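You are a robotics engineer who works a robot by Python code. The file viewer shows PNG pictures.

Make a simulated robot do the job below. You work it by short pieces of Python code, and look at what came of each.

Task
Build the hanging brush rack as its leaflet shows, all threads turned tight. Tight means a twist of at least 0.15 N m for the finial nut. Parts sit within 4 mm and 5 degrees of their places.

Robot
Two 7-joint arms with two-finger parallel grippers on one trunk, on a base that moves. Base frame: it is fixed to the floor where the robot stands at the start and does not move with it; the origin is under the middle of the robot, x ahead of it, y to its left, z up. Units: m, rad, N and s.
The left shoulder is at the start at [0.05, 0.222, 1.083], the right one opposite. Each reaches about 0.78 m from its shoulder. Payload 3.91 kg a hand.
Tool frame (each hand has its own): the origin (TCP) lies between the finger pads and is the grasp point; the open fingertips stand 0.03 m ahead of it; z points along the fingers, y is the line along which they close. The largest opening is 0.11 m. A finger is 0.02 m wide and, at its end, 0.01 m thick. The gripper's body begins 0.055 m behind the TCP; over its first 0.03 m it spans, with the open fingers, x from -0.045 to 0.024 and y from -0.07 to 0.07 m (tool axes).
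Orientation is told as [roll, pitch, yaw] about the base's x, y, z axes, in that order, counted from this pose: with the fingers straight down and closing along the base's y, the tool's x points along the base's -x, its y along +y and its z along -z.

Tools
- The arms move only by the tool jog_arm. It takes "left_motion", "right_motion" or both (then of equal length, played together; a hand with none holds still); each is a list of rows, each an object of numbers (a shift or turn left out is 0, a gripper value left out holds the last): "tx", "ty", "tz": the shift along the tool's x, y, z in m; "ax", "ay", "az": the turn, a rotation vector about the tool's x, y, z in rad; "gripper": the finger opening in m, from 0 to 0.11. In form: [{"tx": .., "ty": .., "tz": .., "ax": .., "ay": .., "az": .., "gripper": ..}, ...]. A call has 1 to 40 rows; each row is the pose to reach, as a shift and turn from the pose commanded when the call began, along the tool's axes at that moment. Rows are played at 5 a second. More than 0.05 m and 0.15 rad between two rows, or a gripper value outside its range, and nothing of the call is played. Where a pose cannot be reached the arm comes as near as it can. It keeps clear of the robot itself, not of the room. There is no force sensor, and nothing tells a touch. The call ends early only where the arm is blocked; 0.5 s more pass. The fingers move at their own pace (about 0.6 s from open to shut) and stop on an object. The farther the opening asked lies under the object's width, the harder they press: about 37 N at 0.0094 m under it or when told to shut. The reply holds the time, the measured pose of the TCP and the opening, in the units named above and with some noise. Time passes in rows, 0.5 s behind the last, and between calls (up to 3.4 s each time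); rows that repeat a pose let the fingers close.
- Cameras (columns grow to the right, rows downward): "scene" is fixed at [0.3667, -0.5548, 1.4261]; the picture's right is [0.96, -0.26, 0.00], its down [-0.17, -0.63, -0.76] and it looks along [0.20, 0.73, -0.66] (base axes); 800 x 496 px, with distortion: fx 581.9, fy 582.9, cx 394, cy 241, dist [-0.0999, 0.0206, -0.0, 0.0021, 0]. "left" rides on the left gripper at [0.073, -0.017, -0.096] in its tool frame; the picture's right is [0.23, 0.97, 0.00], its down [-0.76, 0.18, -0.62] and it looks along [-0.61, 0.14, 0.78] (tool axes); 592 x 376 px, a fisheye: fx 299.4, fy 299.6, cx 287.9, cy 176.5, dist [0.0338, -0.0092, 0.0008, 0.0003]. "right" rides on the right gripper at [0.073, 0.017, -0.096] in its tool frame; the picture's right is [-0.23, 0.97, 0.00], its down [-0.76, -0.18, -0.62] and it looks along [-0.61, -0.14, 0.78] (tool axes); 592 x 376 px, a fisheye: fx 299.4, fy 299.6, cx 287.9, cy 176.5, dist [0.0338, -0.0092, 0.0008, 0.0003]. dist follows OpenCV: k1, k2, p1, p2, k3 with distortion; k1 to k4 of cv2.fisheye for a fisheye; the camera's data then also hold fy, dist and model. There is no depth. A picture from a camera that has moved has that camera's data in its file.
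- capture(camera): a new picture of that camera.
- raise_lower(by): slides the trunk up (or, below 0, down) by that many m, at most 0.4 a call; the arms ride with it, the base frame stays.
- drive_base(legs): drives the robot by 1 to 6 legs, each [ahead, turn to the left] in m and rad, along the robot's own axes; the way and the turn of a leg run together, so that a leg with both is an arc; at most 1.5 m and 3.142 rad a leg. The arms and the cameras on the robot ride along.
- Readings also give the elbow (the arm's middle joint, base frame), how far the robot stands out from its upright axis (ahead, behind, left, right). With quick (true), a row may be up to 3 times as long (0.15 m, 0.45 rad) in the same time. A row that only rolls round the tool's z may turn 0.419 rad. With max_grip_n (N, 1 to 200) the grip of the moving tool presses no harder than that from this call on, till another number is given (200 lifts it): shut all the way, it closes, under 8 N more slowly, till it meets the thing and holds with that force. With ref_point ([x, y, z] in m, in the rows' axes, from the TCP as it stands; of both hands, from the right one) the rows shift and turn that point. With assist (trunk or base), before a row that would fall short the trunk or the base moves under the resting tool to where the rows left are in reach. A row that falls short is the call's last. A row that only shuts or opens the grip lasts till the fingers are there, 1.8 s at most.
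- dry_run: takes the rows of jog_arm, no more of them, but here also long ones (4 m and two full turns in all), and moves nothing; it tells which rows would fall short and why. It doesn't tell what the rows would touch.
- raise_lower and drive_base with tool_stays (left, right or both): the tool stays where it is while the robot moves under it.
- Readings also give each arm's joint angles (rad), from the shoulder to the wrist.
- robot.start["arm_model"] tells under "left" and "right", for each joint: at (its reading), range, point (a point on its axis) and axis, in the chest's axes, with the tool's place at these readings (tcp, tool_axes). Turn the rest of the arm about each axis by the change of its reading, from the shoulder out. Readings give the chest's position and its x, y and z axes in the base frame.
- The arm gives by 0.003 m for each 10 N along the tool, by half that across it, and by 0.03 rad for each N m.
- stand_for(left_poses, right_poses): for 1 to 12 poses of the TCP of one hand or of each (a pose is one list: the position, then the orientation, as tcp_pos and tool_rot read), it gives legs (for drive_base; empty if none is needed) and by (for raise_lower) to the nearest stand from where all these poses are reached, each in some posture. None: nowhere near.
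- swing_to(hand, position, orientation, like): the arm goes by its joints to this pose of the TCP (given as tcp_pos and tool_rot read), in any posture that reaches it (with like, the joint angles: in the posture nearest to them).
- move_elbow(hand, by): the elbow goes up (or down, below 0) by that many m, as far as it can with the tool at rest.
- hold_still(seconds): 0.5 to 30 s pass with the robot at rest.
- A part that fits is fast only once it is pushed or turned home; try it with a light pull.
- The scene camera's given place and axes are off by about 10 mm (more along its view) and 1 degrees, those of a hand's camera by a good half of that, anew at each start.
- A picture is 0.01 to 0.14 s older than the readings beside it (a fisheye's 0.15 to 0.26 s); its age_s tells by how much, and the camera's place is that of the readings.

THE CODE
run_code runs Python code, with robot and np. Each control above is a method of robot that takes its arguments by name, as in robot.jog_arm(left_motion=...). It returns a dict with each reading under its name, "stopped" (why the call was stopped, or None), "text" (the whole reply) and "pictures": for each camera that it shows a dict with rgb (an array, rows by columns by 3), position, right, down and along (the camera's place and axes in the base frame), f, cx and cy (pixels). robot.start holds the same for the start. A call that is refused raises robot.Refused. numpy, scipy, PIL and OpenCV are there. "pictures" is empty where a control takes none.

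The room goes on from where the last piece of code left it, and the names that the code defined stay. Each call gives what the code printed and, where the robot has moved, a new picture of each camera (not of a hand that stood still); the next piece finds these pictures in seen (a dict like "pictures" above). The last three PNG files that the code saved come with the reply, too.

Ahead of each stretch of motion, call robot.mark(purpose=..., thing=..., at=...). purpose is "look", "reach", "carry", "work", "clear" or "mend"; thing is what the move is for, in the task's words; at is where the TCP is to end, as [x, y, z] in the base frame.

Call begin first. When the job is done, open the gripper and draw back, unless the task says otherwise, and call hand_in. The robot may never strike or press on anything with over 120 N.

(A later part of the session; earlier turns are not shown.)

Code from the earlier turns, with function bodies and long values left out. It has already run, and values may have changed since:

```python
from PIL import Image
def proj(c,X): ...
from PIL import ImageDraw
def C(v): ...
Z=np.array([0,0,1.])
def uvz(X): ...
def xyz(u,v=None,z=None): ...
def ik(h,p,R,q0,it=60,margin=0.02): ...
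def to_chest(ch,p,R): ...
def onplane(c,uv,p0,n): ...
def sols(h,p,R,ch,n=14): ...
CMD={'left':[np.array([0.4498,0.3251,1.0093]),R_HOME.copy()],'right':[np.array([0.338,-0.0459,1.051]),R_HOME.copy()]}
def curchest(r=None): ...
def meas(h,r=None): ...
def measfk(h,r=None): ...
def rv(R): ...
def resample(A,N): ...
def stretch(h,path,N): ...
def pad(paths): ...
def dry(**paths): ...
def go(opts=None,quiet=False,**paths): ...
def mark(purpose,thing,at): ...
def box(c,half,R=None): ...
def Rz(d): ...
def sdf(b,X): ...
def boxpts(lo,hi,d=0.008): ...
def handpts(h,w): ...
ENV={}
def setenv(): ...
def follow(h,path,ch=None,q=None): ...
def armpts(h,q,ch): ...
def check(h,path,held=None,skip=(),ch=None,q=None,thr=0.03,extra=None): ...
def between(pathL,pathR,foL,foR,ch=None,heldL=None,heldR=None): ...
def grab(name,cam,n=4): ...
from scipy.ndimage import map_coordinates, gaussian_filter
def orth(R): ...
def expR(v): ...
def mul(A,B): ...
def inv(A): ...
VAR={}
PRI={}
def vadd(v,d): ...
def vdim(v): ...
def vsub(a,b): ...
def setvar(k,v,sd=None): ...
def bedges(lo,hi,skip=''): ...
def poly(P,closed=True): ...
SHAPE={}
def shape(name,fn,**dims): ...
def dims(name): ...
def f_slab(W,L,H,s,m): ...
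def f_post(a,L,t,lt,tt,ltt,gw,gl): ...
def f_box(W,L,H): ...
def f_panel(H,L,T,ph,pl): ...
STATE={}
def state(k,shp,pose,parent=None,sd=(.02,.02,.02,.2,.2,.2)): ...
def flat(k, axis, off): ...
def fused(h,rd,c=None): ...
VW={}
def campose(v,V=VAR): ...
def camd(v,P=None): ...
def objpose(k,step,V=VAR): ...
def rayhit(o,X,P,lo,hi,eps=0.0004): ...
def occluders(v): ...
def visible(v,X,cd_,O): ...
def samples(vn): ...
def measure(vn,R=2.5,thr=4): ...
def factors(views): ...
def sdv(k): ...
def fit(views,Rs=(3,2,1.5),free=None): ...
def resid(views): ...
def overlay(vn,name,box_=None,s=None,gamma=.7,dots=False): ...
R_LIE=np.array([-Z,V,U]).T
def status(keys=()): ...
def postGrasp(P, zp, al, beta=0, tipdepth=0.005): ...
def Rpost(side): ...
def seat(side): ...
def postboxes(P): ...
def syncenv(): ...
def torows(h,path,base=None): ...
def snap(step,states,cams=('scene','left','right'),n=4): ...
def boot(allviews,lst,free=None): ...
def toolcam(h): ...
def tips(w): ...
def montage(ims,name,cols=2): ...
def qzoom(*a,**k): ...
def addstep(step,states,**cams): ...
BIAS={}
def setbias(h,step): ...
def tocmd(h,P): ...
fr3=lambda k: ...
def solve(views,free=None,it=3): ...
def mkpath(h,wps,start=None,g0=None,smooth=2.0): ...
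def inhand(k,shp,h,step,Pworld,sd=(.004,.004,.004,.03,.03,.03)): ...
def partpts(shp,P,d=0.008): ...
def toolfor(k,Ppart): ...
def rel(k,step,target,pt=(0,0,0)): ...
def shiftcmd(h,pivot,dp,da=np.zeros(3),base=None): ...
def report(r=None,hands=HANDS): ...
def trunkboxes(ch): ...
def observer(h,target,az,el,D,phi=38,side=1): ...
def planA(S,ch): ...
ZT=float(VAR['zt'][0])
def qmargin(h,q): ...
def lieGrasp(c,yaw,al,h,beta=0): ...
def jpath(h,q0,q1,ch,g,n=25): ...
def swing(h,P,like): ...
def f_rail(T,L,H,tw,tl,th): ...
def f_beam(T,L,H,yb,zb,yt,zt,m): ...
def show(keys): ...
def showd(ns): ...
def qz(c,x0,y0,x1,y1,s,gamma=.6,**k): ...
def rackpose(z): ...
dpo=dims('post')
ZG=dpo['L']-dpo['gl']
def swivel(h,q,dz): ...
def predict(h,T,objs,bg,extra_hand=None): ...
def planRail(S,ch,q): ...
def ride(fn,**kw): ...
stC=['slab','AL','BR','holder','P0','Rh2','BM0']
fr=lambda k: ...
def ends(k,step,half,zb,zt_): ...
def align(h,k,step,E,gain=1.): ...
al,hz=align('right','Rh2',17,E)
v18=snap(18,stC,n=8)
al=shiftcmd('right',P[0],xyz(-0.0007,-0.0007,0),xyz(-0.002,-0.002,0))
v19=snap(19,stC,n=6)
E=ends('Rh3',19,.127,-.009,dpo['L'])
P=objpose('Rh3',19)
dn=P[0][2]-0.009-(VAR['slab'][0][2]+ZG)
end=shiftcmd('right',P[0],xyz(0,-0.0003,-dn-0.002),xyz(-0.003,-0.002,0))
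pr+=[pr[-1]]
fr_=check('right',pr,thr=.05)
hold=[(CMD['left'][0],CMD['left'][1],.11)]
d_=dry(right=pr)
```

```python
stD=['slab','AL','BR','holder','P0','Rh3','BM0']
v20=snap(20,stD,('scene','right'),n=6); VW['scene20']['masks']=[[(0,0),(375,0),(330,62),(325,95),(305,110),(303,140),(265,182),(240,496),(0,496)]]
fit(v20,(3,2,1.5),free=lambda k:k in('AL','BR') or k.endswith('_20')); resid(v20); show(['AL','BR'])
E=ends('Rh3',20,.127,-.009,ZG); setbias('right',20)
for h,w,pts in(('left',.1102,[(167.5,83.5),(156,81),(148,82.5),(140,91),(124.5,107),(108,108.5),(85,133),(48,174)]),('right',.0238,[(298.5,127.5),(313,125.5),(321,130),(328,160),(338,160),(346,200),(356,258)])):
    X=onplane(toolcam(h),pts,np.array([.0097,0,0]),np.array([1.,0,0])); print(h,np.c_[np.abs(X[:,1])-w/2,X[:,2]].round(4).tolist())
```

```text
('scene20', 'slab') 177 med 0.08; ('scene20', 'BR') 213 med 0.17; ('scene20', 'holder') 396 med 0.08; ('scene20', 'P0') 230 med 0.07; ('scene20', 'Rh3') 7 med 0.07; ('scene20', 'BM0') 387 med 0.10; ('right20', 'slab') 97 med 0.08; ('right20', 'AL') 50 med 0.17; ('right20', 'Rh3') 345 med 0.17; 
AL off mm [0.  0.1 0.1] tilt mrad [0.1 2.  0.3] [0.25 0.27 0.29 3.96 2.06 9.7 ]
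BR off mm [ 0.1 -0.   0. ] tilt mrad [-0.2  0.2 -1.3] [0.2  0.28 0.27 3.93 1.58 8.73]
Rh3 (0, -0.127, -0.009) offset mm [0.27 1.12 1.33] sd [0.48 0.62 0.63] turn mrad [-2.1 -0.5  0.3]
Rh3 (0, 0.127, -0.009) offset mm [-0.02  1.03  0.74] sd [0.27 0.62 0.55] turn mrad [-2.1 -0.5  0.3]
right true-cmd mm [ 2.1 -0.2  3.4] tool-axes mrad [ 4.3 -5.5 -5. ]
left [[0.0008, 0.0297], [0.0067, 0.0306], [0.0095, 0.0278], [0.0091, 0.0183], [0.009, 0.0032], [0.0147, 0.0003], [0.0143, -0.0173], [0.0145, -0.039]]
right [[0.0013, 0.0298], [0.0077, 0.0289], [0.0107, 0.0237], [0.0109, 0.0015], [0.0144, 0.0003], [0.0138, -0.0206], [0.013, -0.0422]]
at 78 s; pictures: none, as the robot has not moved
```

```python
state('RR','rail',rackpose(ZG+.009+.0005),sd=(.0005,.0007,.0015,.006,.02,.003)); ENV['railR']=box(VAR['RR'][0],(.008,.123,.009),VAR['RR'][1])
def yawof(k): y=uvz(VAR[k][1][:,1]); return np.degrees(np.arctan2(-y[0],y[1]))
GP=lieGrasp(VAR['P0'][0],yawof('P0'),35,0.0095); BIAS['right']=(xyz(0.002,0,0.0005),np.eye(3)); g=tocmd('right',GP); preP=(g[0]-0.055*g[1][:,2],g[1])
p,R=CMD['right']; p1=p+0.003*Z
pr=mkpath('right',[dict(p=p1,v=0.004)],smooth=1); pr+=[(p1,R,0.045)]; n0=len(pr)
d=rv(preP[1]@R.T)
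pr+=mkpath('right',[dict(p=p1+xyz(0,-0.003,0.04),v=0.025),dict(p=xyz(0.544,0.26,1.13)),dict(p=xyz(0.555,0.17,1.185)),dict(p=xyz(0.59,-0.02,1.18),R=expR(.3*d)@R,g=0.11),dict(p=preP[0]+xyz(-.01,.03,.2),R=expR(.95*d)@R),dict(p=preP[0]+0.15*Z,R=preP[1],v=.025)],start=(p1,R),g0=0.045)
fr_=check('right',pr[n0:],thr=.05); between(hold,pr[n0:],follow('left',hold),fr_); print([i for i,x in enumerate(pr) if x[2]==0.11][0],len(pr))
ch=curchest(); ch=(ch[0]-0.15*Z,ch[1]); q,e=ik('right',*to_chest(ch,*g),fr_[-1][0]); print(q.round(2),e)
d_=dry(right=pr)
```

```text
right 26 rows; near: {'finger-postL': (42.0, 0), 'finger-railR': (12.8, 0), 'body-postL': (31.3, 0), 'body-postLtop': (37.2, 0), 'cam-postR': (45.5, 1), 'cam-postRtop': (47.8, 2)}
   ik err max 0.0000 q end [ 1.86  1.68 -1.97  1.38  2.17 -1.41 -1.53] elbow [ 0.391 -0.478  1.175]
between arms min 0.045 at row 4
12 29
[ 1.8   1.63 -2.08  1.44  2.23 -1.22 -1.55] 7.124088401729618e-07
dry 29 rows: every row is in reach
at 78 s; pictures: scene
```

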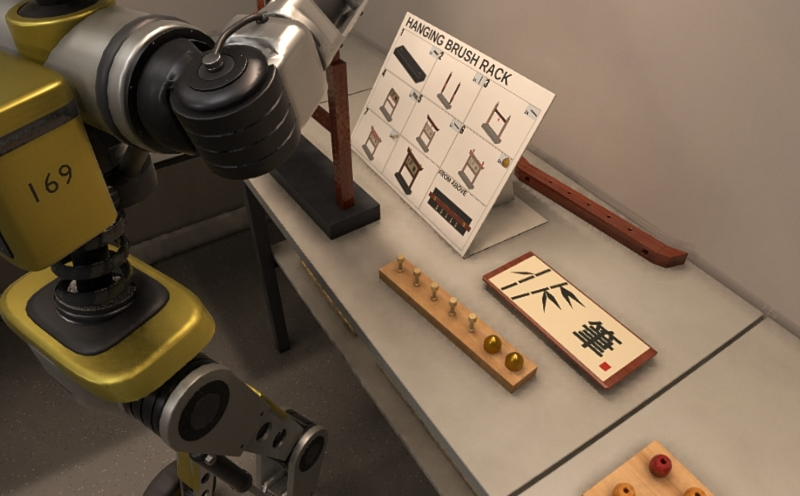

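```python
mark('clear','rail',xyz(0.544,0.26,1.13))
k=n0+7
r=go(right=pr[:k],quiet=True) if False else None
mark('reach','panel',GP[0]) if False else None
mark('clear','rail',xyz(0.555,0.17,1.185))
r=go(right=pr)
if not r['stopped']:
    mark('reach','panel',GP[0]); r=ride(robot.raise_lower,by=-0.15)
```

```text
t 84.6 stopped None base [0.1519, 0.0453, 0.75] chest [0.1517, 0.0427, 1.189]
right uvz [ 0.6832 -0.3598  0.9897] meas-cmd mm [ 2.3 -1.1  0.9] mrad [-2.9 -1.6  1. ] | fk-cmd [3.3 0.4 0.1] [-1.5 -1.6  2.7] w 0.1103
   q [2.119, 1.677, -2.196, 1.374, 2.143, -1.424, -1.518] elbow [ 0.394 -0.479  1.17 ]
   chest lean (x up, y up) mrad 0.0 0.0
t 87.0 stopped None base [0.1519, 0.0453, 0.75] chest [0.1522, 0.0425, 1.0405]
left uvz [0.4332 0.3559 1.0246] meas-cmd mm [ 0.9 -5.1 -0.6] mrad [ 2.2  2.6 -2.5] | fk-cmd [ 1.9 -4.1  0.1] [ 4.   4.8 -0.1] w 0.1102
   q [1.143, 1.545, -0.782, 2.201, 2.019, -0.922, -0.278] elbow [0.032 0.5   1.046]
right uvz [ 0.6847 -0.3598  0.8397] meas-cmd mm [ 3.9 -1.1  0.9] mrad [-2.9 -1.6  1. ] | fk-cmd [ 3.5 -0.3  0.8] [-1.5 -0.5 -1.7] w 0.1103
   q [2.079, 1.676, -2.164, 1.375, 2.149, -1.417, -1.518] elbow [ 0.394 -0.478  1.022]
   chest lean (x up, y up) mrad 0.0 0.0
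at 87 s; pictures: scene, right, left
```

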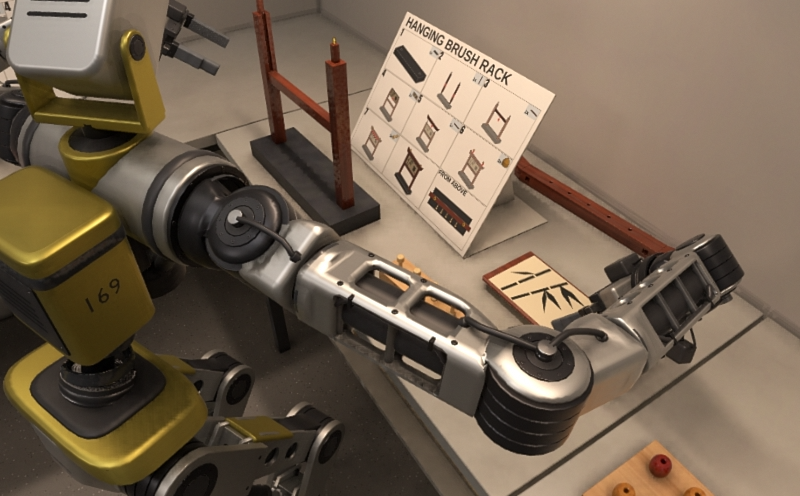

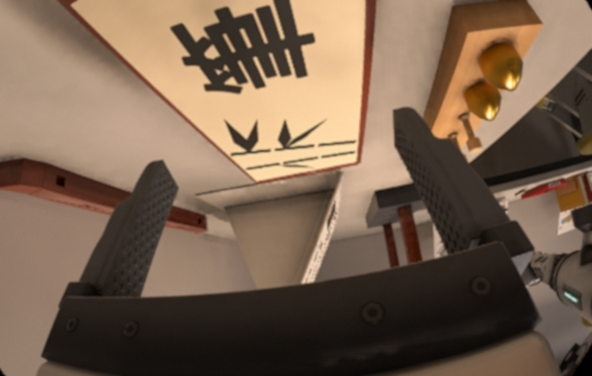

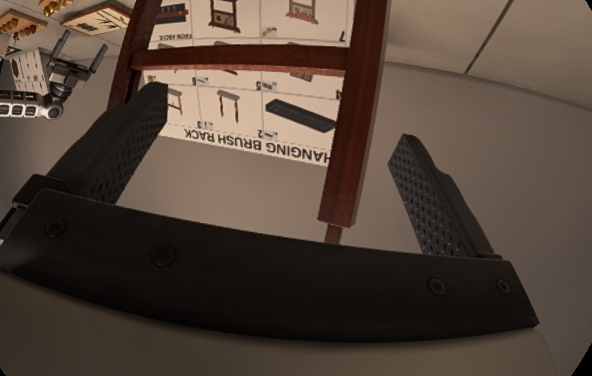

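```python
stE=['slab','AL','BR','RR','holder','P0','BM0']
v21=snap(21,stE,n=8); VW['scene21']['masks']=VW['scene15']['masks']; VW['right21']['only']=['P0','holder','BM0']
for vn in('right0','right1','right2','right14','right15','right16'): VW[vn]['meas'].pop('P0',None)
vs=v21+['scene11','scene17']
fit(vs,(3,2,1.5),free=lambda k:k in('AL','BR','RR','P0','d_panel') or k.endswith('_21')); resid(v21); show(['AL','BR','P0']); showd(['panel'])
print('rail',(uvz(VAR['RR'][0]-rackpose(ZG+.009)[0])*1e3).round(1),(uvz(rv(VAR['RR'][1]@VAR['slab'][1].T))*1e3).round(1),sdv('RR')); setbias('right',21); setbias('left',21)
overlay('right21','a.png',(40,0,420,210),s=4); overlay('scene17','b.png',(475,240,665,395),s=6)
```

```text
('scene21', 'slab') 134 med 0.09; ('scene21', 'AL') 321 med 0.14; ('scene21', 'BR') 307 med 0.16; ('scene21', 'RR') 150 med 0.10; ('scene21', 'P0') 65 med 0.09; ('scene21', 'BM0') 279 med 0.10; ('left21', 'AL') 413 med 0.14; ('left21', 'BR') 149 med 0.15; ('left21', 'RR') 422 med 0.34; ('left21', 'holder') 21 med 0.61; ('left21', 'P0') 30 med 0.16; ('right21', 'holder') 186 med 0.14; ('right21', 'P0') 382 med 0.13; ('right21', 'BM0') 286 med 0.15; 
AL off mm [ 0. -0.  0.] tilt mrad [-1.   1.2  0.8] [0.18 0.25 0.19 1.12 0.92 4.29]
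BR off mm [0.1 0.  0.2] tilt mrad [ 1.   0.2 -6.6] [0.13 0.23 0.18 1.58 0.73 5.92]
P0 [ 0.6835 -0.3104  0.7816] yaw -1.31 [0.16 0.15 0.19 1.24 3.26 1.44]
panel {'H': 104.13, 'L': 258.99, 'T': 5.58, 'ph': 99.34, 'pl': 236.56} [0.37 0.32 0.31 0.36 0.25]
rail [-0.3  0.5  2.1] [-1.5 -2.2  0.7] [0.27 0.48 0.23 3.02 7.19 2.17]
right true-cmd mm [3.1 0.  1.4] tool-axes mrad [-0.2  0.4 -2.1]
left true-cmd mm [ 2.5 -4.8  0.3] tool-axes mrad [5.7 2.5 3.6]
at 87 s; pictures: a.png, b.png
```

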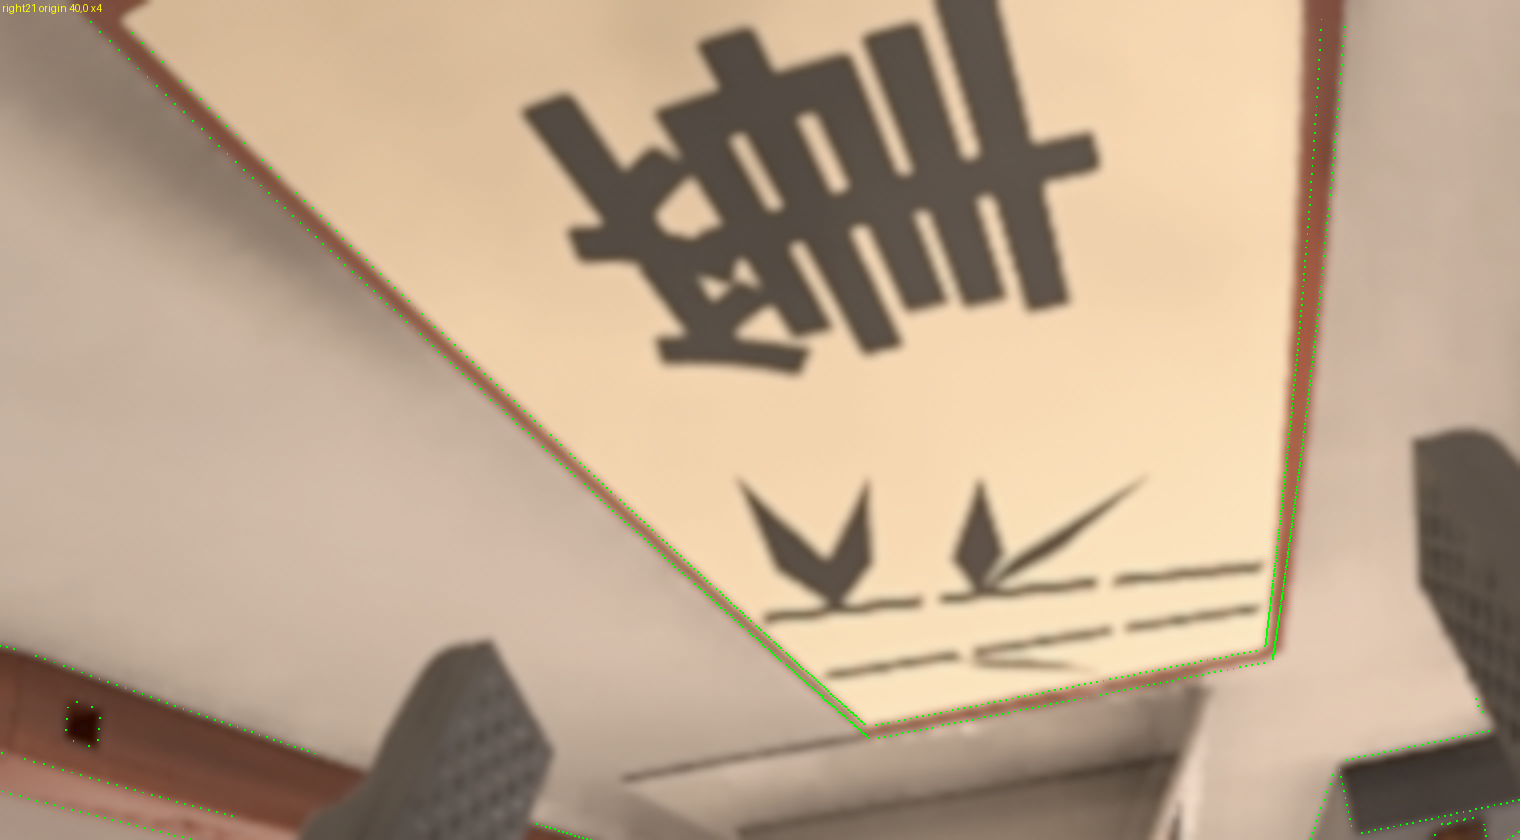

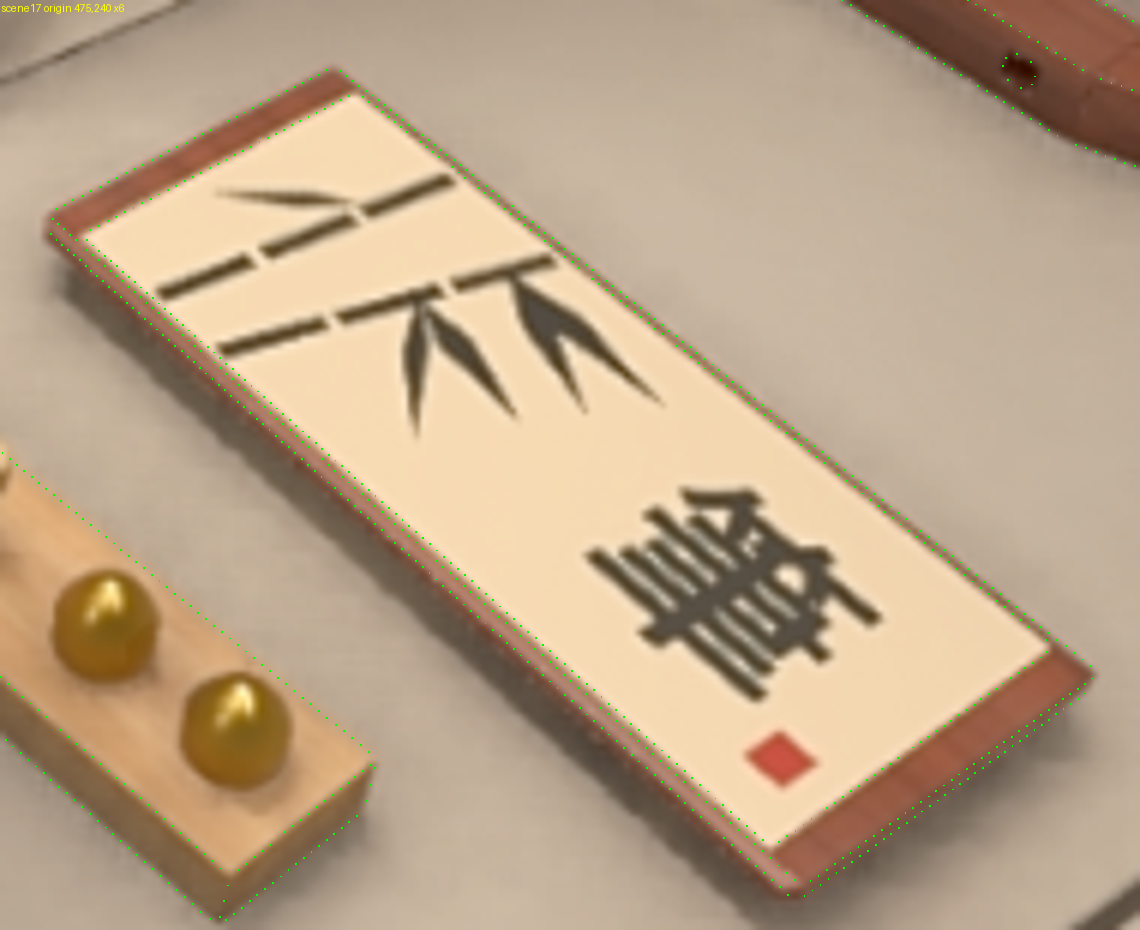

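```python
P_=VAR['P0']
def strip(vn,zs,y0,y1,x=0.0):
    c=camd(vn); Zs,Ys=np.meshgrid(zs,np.linspace(y0,y1,60)); X=P_[0]+np.c_[np.full(Zs.size,x),Ys.ravel(),Zs.ravel()]@P_[1].T; uv=proj(c,X)
    im=np.stack([map_coordinates(c['rgb'][...,k].astype(float),[uv[:,1],uv[:,0]],order=3) for k in range(3)],-1).reshape(*Zs.shape,3).mean(0)
    loc=P_[1].T@(c['position']-P_[0]); return im,loc
import matplotlib; matplotlib.use('Agg')
```

```text
Traceback (most recent call last):
  File "code78", line 7, in <module>
    import matplotlib; matplotlib.use('Agg')
    ^^^^^^^^^^^^^^^^^
ModuleNotFoundError: No module named 'matplotlib'
at 87 s; pictures: none, as the robot has not moved
```

```python
rowsI=[]
for vn,y0,y1 in(('right21',-.07,-.03),('right21',.0,.06),('right16',.02,.07),('right15',.0,.06),('scene17',-.1,.1)):
    ims=[]
    for a,b in((-.064,-.044),(.044,.064)):
        zs=np.linspace(a,b,801); im,loc=strip(vn,zs,y0,y1); I=Image.fromarray(np.repeat(np.clip(im,0,255)[None],130,0).astype(np.uint8)); d=ImageDraw.Draw(I)
        g=np.linalg.norm(np.gradient(gaussian_filter(im,(6,0)),axis=0),axis=1); d.line([(i,125-min(100,x*60)) for i,x in enumerate(g)],fill=(0,0,255))
        for mm in range(21): d.line([(mm*40,0),(mm*40,8)],fill=(0,255,0)); d.text((mm*40+2,8),str(int(round(a*1e3+mm))),fill=(0,120,0))
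        d.text((300,30),f'{vn} cam x,z {loc[0]:.3f},{loc[2]:.3f}',fill=(0,0,0)); rowsI.append(I)
montage(rowsI,'a.png')
```

```text
at 87 s; pictures: a.png
```

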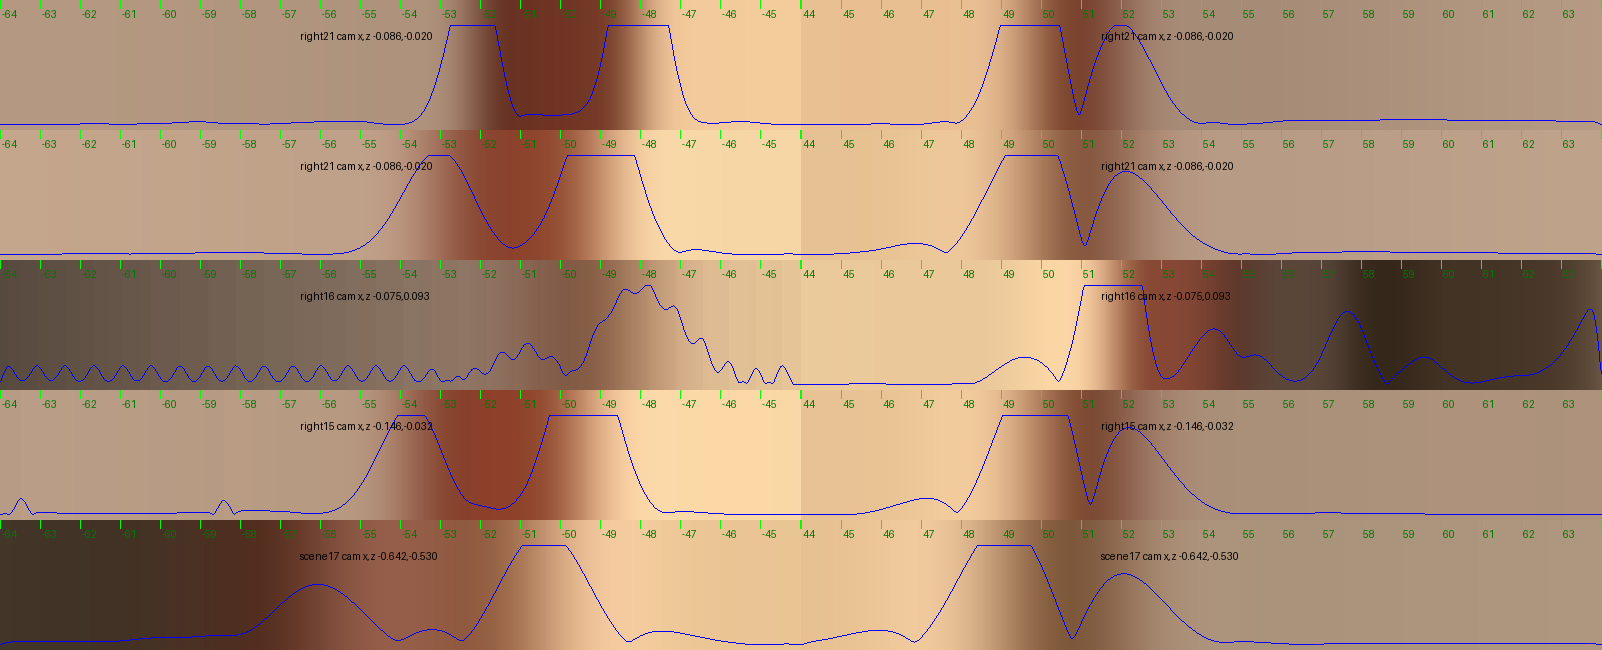

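```python
PH,PL,PTH=0.1088,0.259,0.0063
def f_panel(ph,pl):
    return [((0,-PL/2+.0015,-PH/2+.0015),(PTH,PL/2-.0015,PH/2-.0015))],poly([(0,-pl/2,-ph/2),(0,pl/2,-ph/2),(0,pl/2,ph/2),(0,-pl/2,ph/2)])
for v in VW.values(): v['meas'].pop('P0',None)
shape('panel',f_panel,ph=(.1002,.002),pl=(.2366,.003)); setvar('P0',(P_[0]+P_[1]@np.array([.00144,0,.0007]),Rz(yawof('P0'))@R_LIE),(.02,.02,.02,.002,.002,.03))
VW['right16']['only']=['P0','BM0','Rh']
vs=['right21','right15','right16','right14','right0','right1','scene11','scene17','scene0']
fit(vs,(3,2,1.5),free=lambda k:k in('P0','d_panel','t_right_21','t_right_15','t_right_16','t_right_14')); resid(['right21','right15','right16','scene17']); show(['P0']); showd(['panel']); setbias('right',21); print('top h',VAR['P0'][0][2]-ZT)
P_=VAR['P0']; rowsI=[]
for vn,y0,y1 in(('right21',-.07,-.03),('right21',.0,.06),('right16',.03,.07),('right15',.0,.06),('scene17',-.1,.1),('right2',-.08,0.0)):
    for a,b in((-.064,-.044),(.044,.064)):
        zs=np.linspace(a,b,801); im,loc=strip(vn,zs,y0,y1,x=0.0017); I=Image.fromarray(np.repeat(np.clip(im,0,255)[None],110,0).astype(np.uint8)); d=ImageDraw.Draw(I)
        g=np.linalg.norm(np.gradient(gaussian_filter(im,(6,0)),axis=0),axis=1); d.line([(i,105-min(90,x*30)) for i,x in enumerate(g)],fill=(0,0,255))
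        for mm in range(21): d.line([(mm*40,0),(mm*40,8)],fill=(0,255,0)); d.text((mm*40+2,8),str(int(round(a*1e3+mm))),fill=(0,120,0))
        d.text((10,30),f'{vn} cam x,z {loc[0]:.3f},{loc[2]:.3f}',fill=(0,0,0)); rowsI.append(I)
montage(rowsI,'a.png')
```

```text
('right21', 'holder') 188 med 0.13; ('right21', 'P0') 371 med 0.08; ('right21', 'BM0') 288 med 0.16; ('right15', 'holder') 302 med 0.16; ('right15', 'P0') 281 med 0.10; ('right15', 'RL0') 401 med 0.08; ('right15', 'BM0') 317 med 0.08; ('right16', 'P0') 401 med 0.07; ('right16', 'Rh') 113 med 0.90; ('right16', 'BM0') 304 med 0.20; ('scene17', 'slab') 165 med 0.08; ('scene17', 'BR') 253 med 0.15; ('scene17', 'holder') 394 med 0.08; ('scene17', 'P0') 264 med 0.10; ('scene17', 'BM0') 386 med 0.10; 
P0 [ 0.6841 -0.3096  0.78  ] yaw -0.91 [0.07 0.1  0.1  0.82 1.17 0.8 ]
panel {'ph': 100.17, 'pl': 236.27} [0.11 0.18]
right true-cmd mm [2.5 0.2 1.3] tool-axes mrad [ 2.   1.5 -1.5]
top h 0.019824643750040005
at 87 s; pictures: a.png
```

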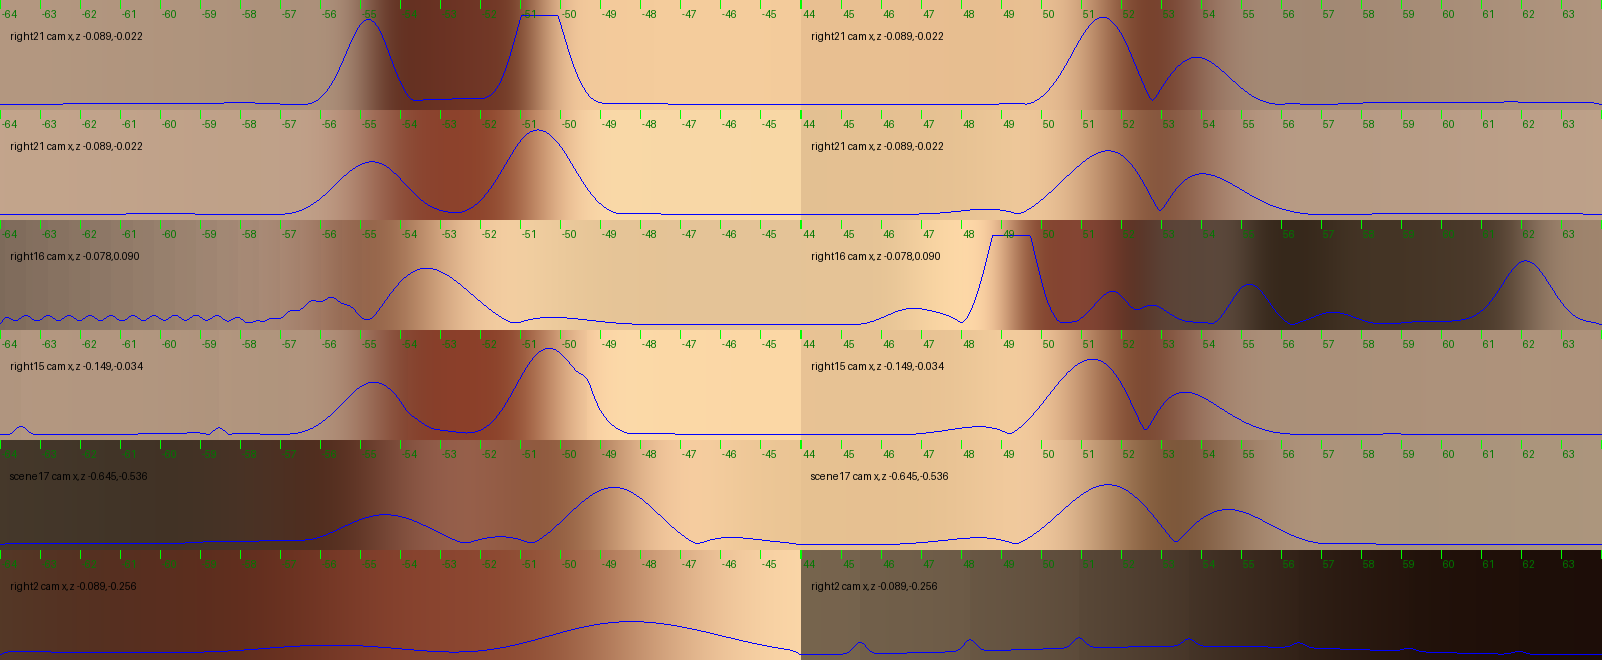

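```python
import inspect
print(STATE)
print({k:(uvz(v[0]).round(4) if isinstance(v,tuple) or isinstance(v,list) else v) for k,v in VAR.items() if k in stE})
report()
print(ENV.keys())
```

```text
{'slab': ('slab', None), 'A0': ('post', None), 'B0': ('post', None), 'holder': ('holder', None), 'P0': ('panel', None), 'B1': ('post', None), 'B2': ('post', None), 'Bh': ('post', 'left'), 'Bh2': ('post', 'left'), 'Bh3': ('post', 'left'), 'Bh4': ('post', 'left'), 'Bh5': ('post', 'left'), 'BR': ('post', None), 'Ah': ('post', 'right'), 'Ah2': ('post', 'right'), 'Ah3': ('post', 'right'), 'AL': ('post', None), 'RL0': ('rail', None), 'BM0': ('beam', None), 'Rh': ('rail', 'right'), 'Rh2': ('rail', 'right'), 'Rh3': ('rail', 'right'), 'RR': ('rail', None)}
{'slab': array([0.5439, 0.2228, 0.7934]), 'holder': array([ 0.5437, -0.2144,  0.7794]), 'P0': array([ 0.6841, -0.3096,  0.78  ]), 'BR': array([0.5436, 0.0881, 0.7936]), 'AL': array([0.5443, 0.3575, 0.7934]), 'BM0': array([ 0.9129, -0.1556,  0.7726]), 'RR': array([0.5436, 0.2233, 0.9442])}
t 87.0 stopped None base [0.1519, 0.0453, 0.75] chest [0.1522, 0.0425, 1.0405]
left uvz [0.4332 0.3559 1.0246] meas-cmd mm [ 0.9 -5.1 -0.6] mrad [ 2.2  2.6 -2.5] | fk-cmd [ 1.9 -4.1  0.1] [ 4.   4.8 -0.1] w 0.1102
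   q [1.143, 1.545, -0.782, 2.201, 2.019, -0.922, -0.278] elbow [0.032 0.5   1.046]
right uvz [ 0.6847 -0.3598  0.8397] meas-cmd mm [ 3.9 -1.1  0.9] mrad [-2.9 -1.6  1. ] | fk-cmd [ 3.5 -0.3  0.8] [-1.5 -0.5 -1.7] w 0.1103
   q [2.079, 1.676, -2.164, 1.375, 2.149, -1.417, -1.518] elbow [ 0.394 -0.478  1.022]
   chest lean (x up, y up) mrad 0.0 0.0
dict_keys(['table', 'wall', 'slab', 'leaflet', 'holder', 'pegs', 'panel', 'beam', 'postR', 'postRtop', 'postL', 'postLtop', 'railR'])
at 87 s; pictures: none, as the robot has not moved
```

```python
from PIL import Image
for c in ['scene','right','left']:
    r=robot.capture(camera=c); im=r['pictures'][c]['rgb']
    Image.fromarray(im).resize((im.shape[1]*2,im.shape[0]*2),Image.LANCZOS).save(f'now_{c}.png')
```

```text
at 87 s; pictures: now_scene.png, now_right.png, now_left.png
```

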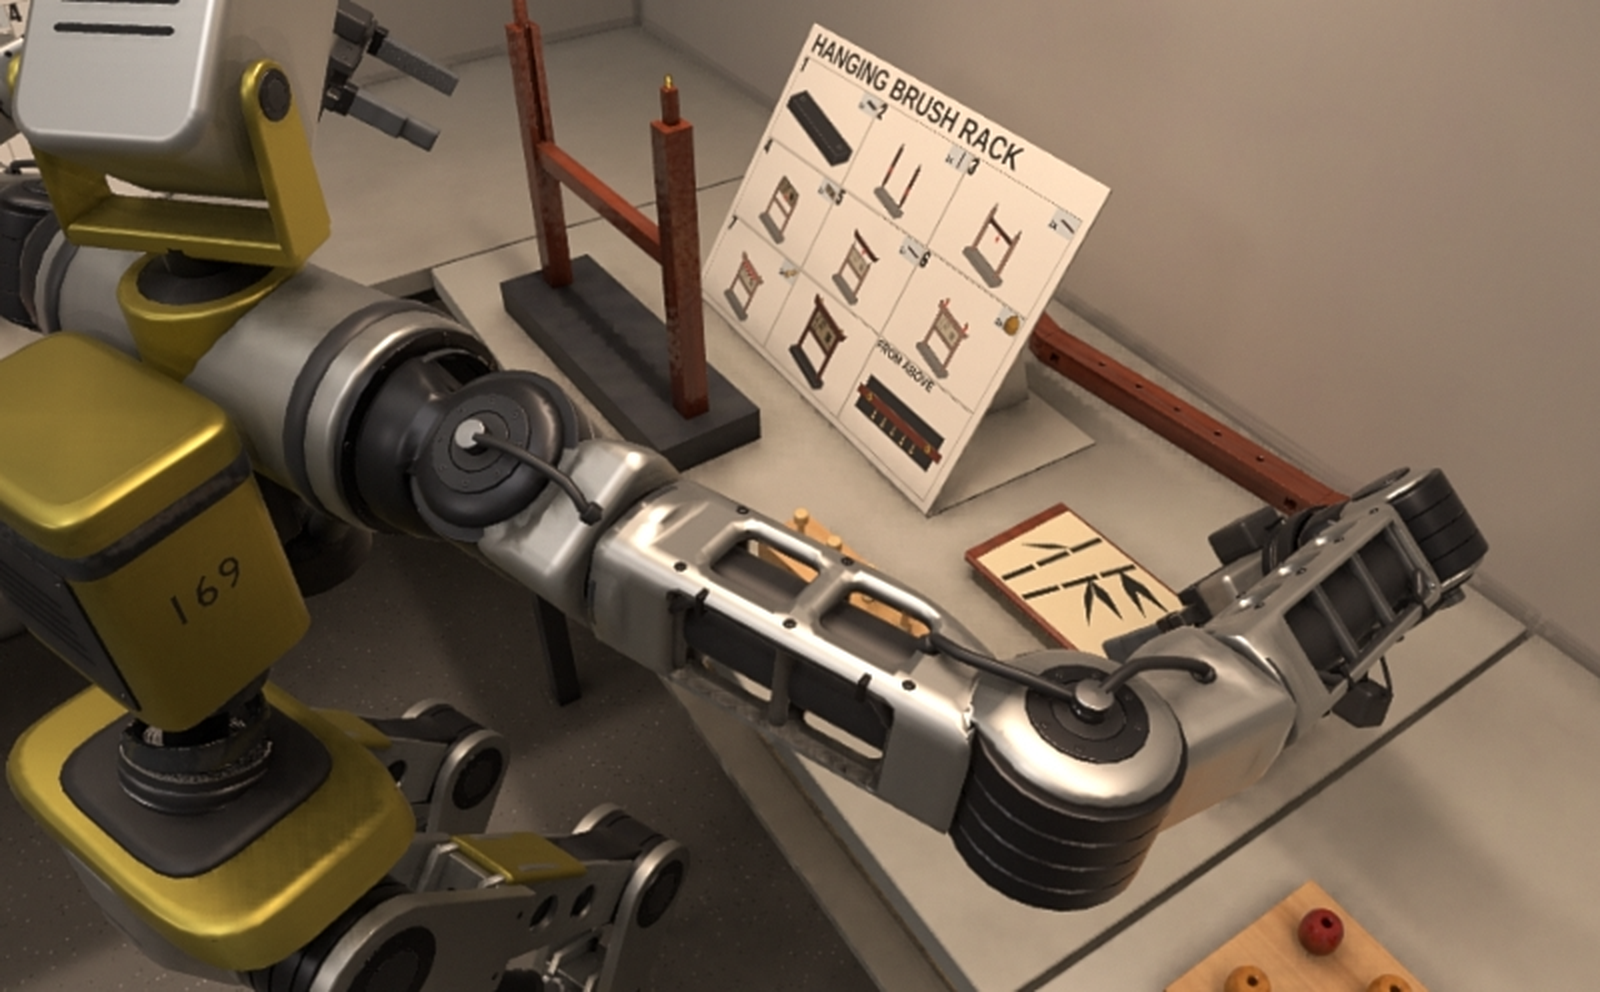

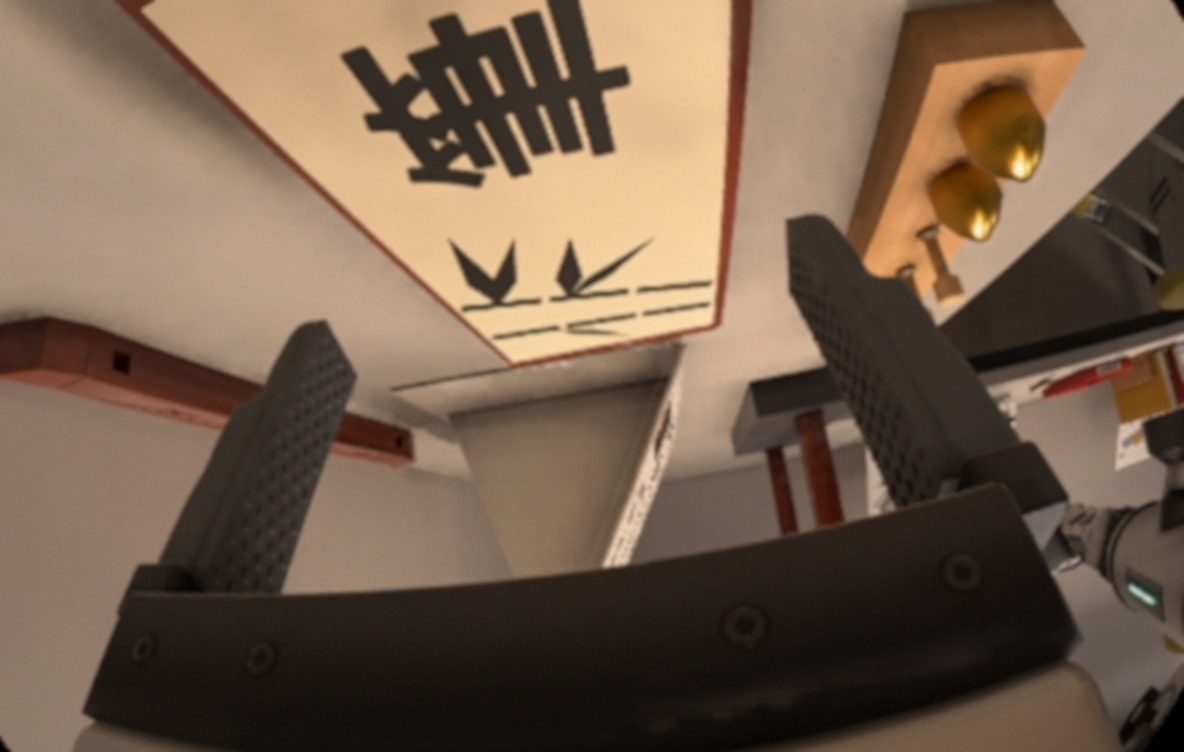

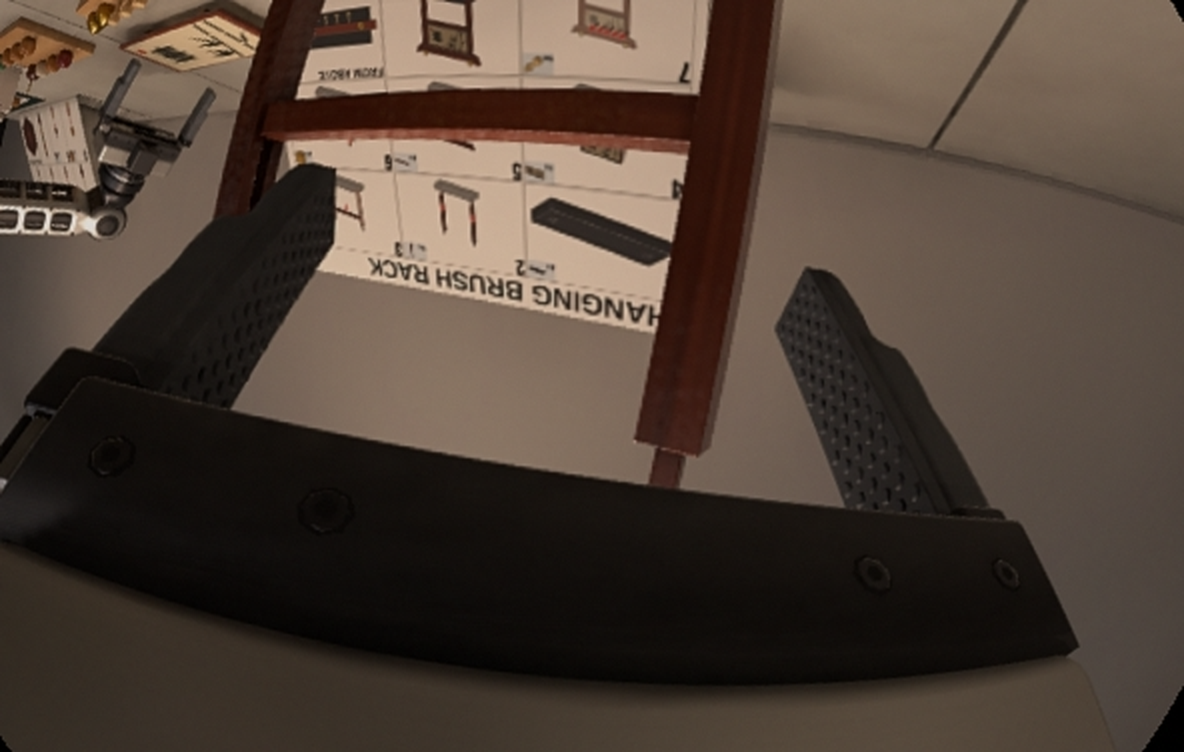

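```python
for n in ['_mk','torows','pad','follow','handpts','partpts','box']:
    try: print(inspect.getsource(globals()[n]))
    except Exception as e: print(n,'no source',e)
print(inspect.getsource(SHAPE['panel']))
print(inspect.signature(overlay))
showd(['panel','post','rail','beam','slab'])
print(PH,PL,PTH,ZG,dpo)
print(uvz(VAR['P0'][1][:,0]),uvz(VAR['P0'][1][:,1]),uvz(VAR['P0'][1][:,2]))
print({k:(uvz(v[0]).round(4),np.round(rv(v[1]),4)) for k,v in BIAS.items()})
```

```text
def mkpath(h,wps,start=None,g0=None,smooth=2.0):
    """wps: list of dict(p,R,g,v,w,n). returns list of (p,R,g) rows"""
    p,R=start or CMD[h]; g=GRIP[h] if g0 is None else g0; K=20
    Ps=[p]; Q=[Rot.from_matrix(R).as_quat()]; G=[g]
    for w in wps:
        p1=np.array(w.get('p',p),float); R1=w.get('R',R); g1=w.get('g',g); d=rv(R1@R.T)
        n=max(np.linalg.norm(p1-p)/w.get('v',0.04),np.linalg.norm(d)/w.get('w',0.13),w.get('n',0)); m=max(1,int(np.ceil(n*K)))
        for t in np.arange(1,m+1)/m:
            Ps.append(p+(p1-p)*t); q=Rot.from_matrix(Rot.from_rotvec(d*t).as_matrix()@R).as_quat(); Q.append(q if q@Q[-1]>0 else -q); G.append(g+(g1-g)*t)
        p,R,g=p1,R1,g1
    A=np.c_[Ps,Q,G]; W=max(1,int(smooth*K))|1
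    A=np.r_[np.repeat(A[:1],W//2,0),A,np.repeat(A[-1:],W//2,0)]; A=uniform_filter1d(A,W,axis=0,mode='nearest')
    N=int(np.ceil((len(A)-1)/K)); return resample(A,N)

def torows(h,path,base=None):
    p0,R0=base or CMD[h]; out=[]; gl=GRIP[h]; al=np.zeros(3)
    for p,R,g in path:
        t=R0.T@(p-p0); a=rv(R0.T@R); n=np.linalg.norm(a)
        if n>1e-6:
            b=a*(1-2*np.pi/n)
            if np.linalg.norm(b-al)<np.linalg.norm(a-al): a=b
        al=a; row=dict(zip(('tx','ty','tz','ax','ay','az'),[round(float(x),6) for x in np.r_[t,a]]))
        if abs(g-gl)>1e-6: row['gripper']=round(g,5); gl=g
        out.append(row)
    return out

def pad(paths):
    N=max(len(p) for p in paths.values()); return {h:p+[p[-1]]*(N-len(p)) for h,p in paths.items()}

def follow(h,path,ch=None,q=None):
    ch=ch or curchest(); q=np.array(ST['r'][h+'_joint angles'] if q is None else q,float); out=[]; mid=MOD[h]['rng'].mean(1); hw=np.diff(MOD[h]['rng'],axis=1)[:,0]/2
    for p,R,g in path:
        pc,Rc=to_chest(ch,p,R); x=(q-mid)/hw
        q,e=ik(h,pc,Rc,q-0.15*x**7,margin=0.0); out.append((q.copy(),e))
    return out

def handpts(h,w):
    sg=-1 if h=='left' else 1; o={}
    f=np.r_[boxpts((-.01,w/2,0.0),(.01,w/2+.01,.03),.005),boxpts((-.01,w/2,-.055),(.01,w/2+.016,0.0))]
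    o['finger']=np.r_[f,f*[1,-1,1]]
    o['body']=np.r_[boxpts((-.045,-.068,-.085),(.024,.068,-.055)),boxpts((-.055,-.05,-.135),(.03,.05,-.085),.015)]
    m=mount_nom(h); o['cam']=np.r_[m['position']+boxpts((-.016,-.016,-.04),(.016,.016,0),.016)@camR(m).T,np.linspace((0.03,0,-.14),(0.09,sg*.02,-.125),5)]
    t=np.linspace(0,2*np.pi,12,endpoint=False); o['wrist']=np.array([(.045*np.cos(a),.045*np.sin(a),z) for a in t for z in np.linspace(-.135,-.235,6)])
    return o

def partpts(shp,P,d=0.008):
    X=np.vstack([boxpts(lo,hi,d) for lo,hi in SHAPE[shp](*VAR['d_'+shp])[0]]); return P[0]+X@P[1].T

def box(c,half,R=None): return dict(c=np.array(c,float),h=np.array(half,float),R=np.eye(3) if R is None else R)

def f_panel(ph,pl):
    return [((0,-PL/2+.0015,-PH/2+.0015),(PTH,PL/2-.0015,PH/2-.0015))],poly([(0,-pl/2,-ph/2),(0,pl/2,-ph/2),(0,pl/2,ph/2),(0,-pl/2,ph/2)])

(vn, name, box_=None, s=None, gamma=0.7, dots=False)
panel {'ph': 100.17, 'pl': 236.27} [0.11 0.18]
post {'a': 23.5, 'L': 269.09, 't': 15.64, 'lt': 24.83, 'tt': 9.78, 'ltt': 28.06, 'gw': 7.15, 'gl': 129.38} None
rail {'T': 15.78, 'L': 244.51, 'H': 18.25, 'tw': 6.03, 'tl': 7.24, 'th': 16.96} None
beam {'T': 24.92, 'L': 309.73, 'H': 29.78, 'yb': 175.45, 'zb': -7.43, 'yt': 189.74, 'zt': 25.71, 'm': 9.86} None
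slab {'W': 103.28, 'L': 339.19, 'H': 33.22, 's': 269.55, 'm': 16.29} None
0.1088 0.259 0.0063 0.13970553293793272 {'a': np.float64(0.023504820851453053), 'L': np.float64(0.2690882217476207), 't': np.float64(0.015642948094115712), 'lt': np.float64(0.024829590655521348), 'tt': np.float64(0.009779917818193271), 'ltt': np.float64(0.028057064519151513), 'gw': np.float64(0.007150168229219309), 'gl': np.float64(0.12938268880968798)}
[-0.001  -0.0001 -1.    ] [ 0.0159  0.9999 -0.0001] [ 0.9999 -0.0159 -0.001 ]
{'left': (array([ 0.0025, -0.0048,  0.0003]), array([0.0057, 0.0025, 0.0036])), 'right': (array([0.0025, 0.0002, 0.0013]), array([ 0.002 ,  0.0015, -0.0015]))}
at 87 s; pictures: none, as the robot has not moved
```

```python
P0=VAR['P0']; pU=P0[1][:,2].copy(); pU[2]=0; pU/=np.linalg.norm(pU); pV=np.cross(Z,pU)
cen=P0[0]-0.00035*pU+0.005*pV
G0=lieGrasp(cen,yawof('P0') if False else -0.91,35,0.011,0)
piv=P0[0]-0.0547*pU; piv[2]=ZT+0.0168
def panelG(beta,du):
    dR=expR(-pV*np.radians(beta)); p=G0[0]+(0.0551-0.05435)*pU
    return piv+dR@(p-piv)+du*pU,dR@G0[1]
G1=panelG(10,-0.003); C1=tocmd('right',G1)
path=mkpath('right',[dict(p=C1[0]-0.03*C1[1][:,2],R=C1[1],v=0.02,w=0.08),dict(p=C1[0],R=C1[1],v=0.012)],smooth=1.5)
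path+= [path[-1]]
pb=box(P0[0]-PTH/2*Z,(0.0545,PL/2,PTH/2),np.array([pU,pV,Z]).T)
tp=[(p+BIAS['right'][0],R@BIAS['right'][1],g+0.0002) for p,R,g in path]
check('right',tp,skip=('panel',),extra={'pan':pb})
print([uvz(p).round(4) for p,R,g in path])
dry(right=path)
```

```text
right 8 rows; near: {'finger-pan': (2.6, 6), 'finger-table': (3.7, 6)}
   ik err max 0.0000 q end [ 1.93  1.75 -2.13  1.61  2.11 -1.1  -1.55] elbow [ 0.371 -0.485  1.018]
[array([ 0.6795, -0.3563,  0.8374]), array([ 0.6759, -0.3494,  0.8336]), array([ 0.6721, -0.3417,  0.8289]), array([ 0.6714, -0.3349,  0.822 ]), array([ 0.6729, -0.3289,  0.8135]), array([ 0.6742, -0.3237,  0.8063]), array([ 0.6747, -0.3219,  0.8037]), array([ 0.6747, -0.3219,  0.8037])]
dry 8 rows: every row is in reach
at 87 s; pictures: scene
```

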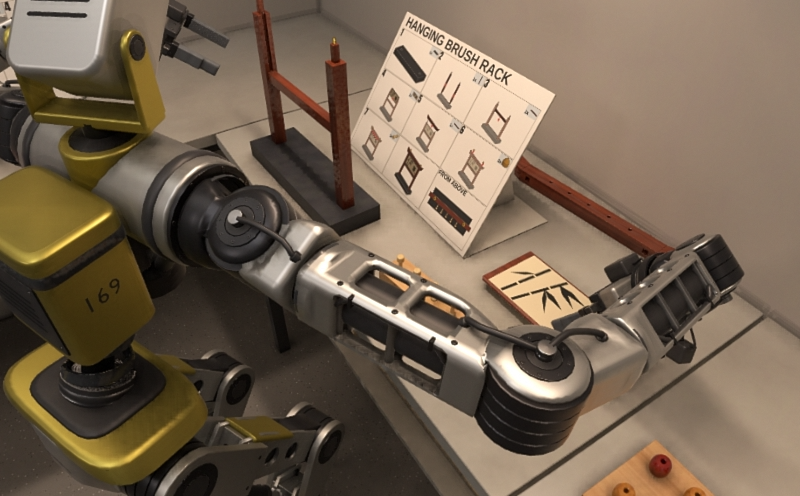

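```python
G1=panelG(10,-0.0035); C1=tocmd('right',G1)
path=mkpath('right',[dict(p=C1[0]-0.03*C1[1][:,2],R=C1[1],v=0.02,w=0.08),dict(p=C1[0],R=C1[1],v=0.012)],smooth=1.5)
path+= [path[-1]]
mark('reach','panel',G0[0])
r=go(right=path)
vs=snap(22,stE)
VW['scene22']['masks']=VW['scene21']['masks']
print(VW['scene21']['masks'],VW['scene21']['only'],VW['right21']['masks'],VW['right21']['only'],VW['left21']['only'])
fit(vs,(3,2,1.5),free=lambda k:k in('t_right_22','t_left_22'))
setbias('right',22)
T=VAR['t_right_22']; print('true-G1',uvz(T[0]-G1[0])*1e3,uvz(rv(T[1]@G1[1].T))*1e3,sdv('t_right_22'))
overlay('right22','o1.png',None,3)
```

```text
t 89.0 stopped None base [0.1519, 0.0453, 0.75] chest [0.1513, 0.0427, 1.0382]
right uvz [ 0.6763 -0.3222  0.8041] meas-cmd mm [ 2.  -0.3  0.4] mrad [ 3.5 -5.2 -3.3] | fk-cmd [ 2.7  0.3 -0.1] [ 1.5 -4.1 -1.1] w 0.1103
   q [2.012, 1.765, -2.189, 1.604, 2.089, -1.119, -1.543] elbow [ 0.37  -0.485  1.01 ]
   chest lean (x up, y up) mrad 0.0 0.0
[[(0, 0), (170, 0), (170, 130), (250, 180), (310, 210), (480, 310), (480, 496), (0, 496)]] None [] ['P0', 'holder', 'BM0'] None
right true-cmd mm [2.6 0.2 0.4] tool-axes mrad [ 6.7 -2.9 -1. ]
true-G1 [ 0.043   0.0224 -0.9404] [ 4.7999 -3.6034 -2.2636] [0.08 0.1  0.04 0.32 0.32 0.32]
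at 89 s; pictures: scene, right, o1.png
```

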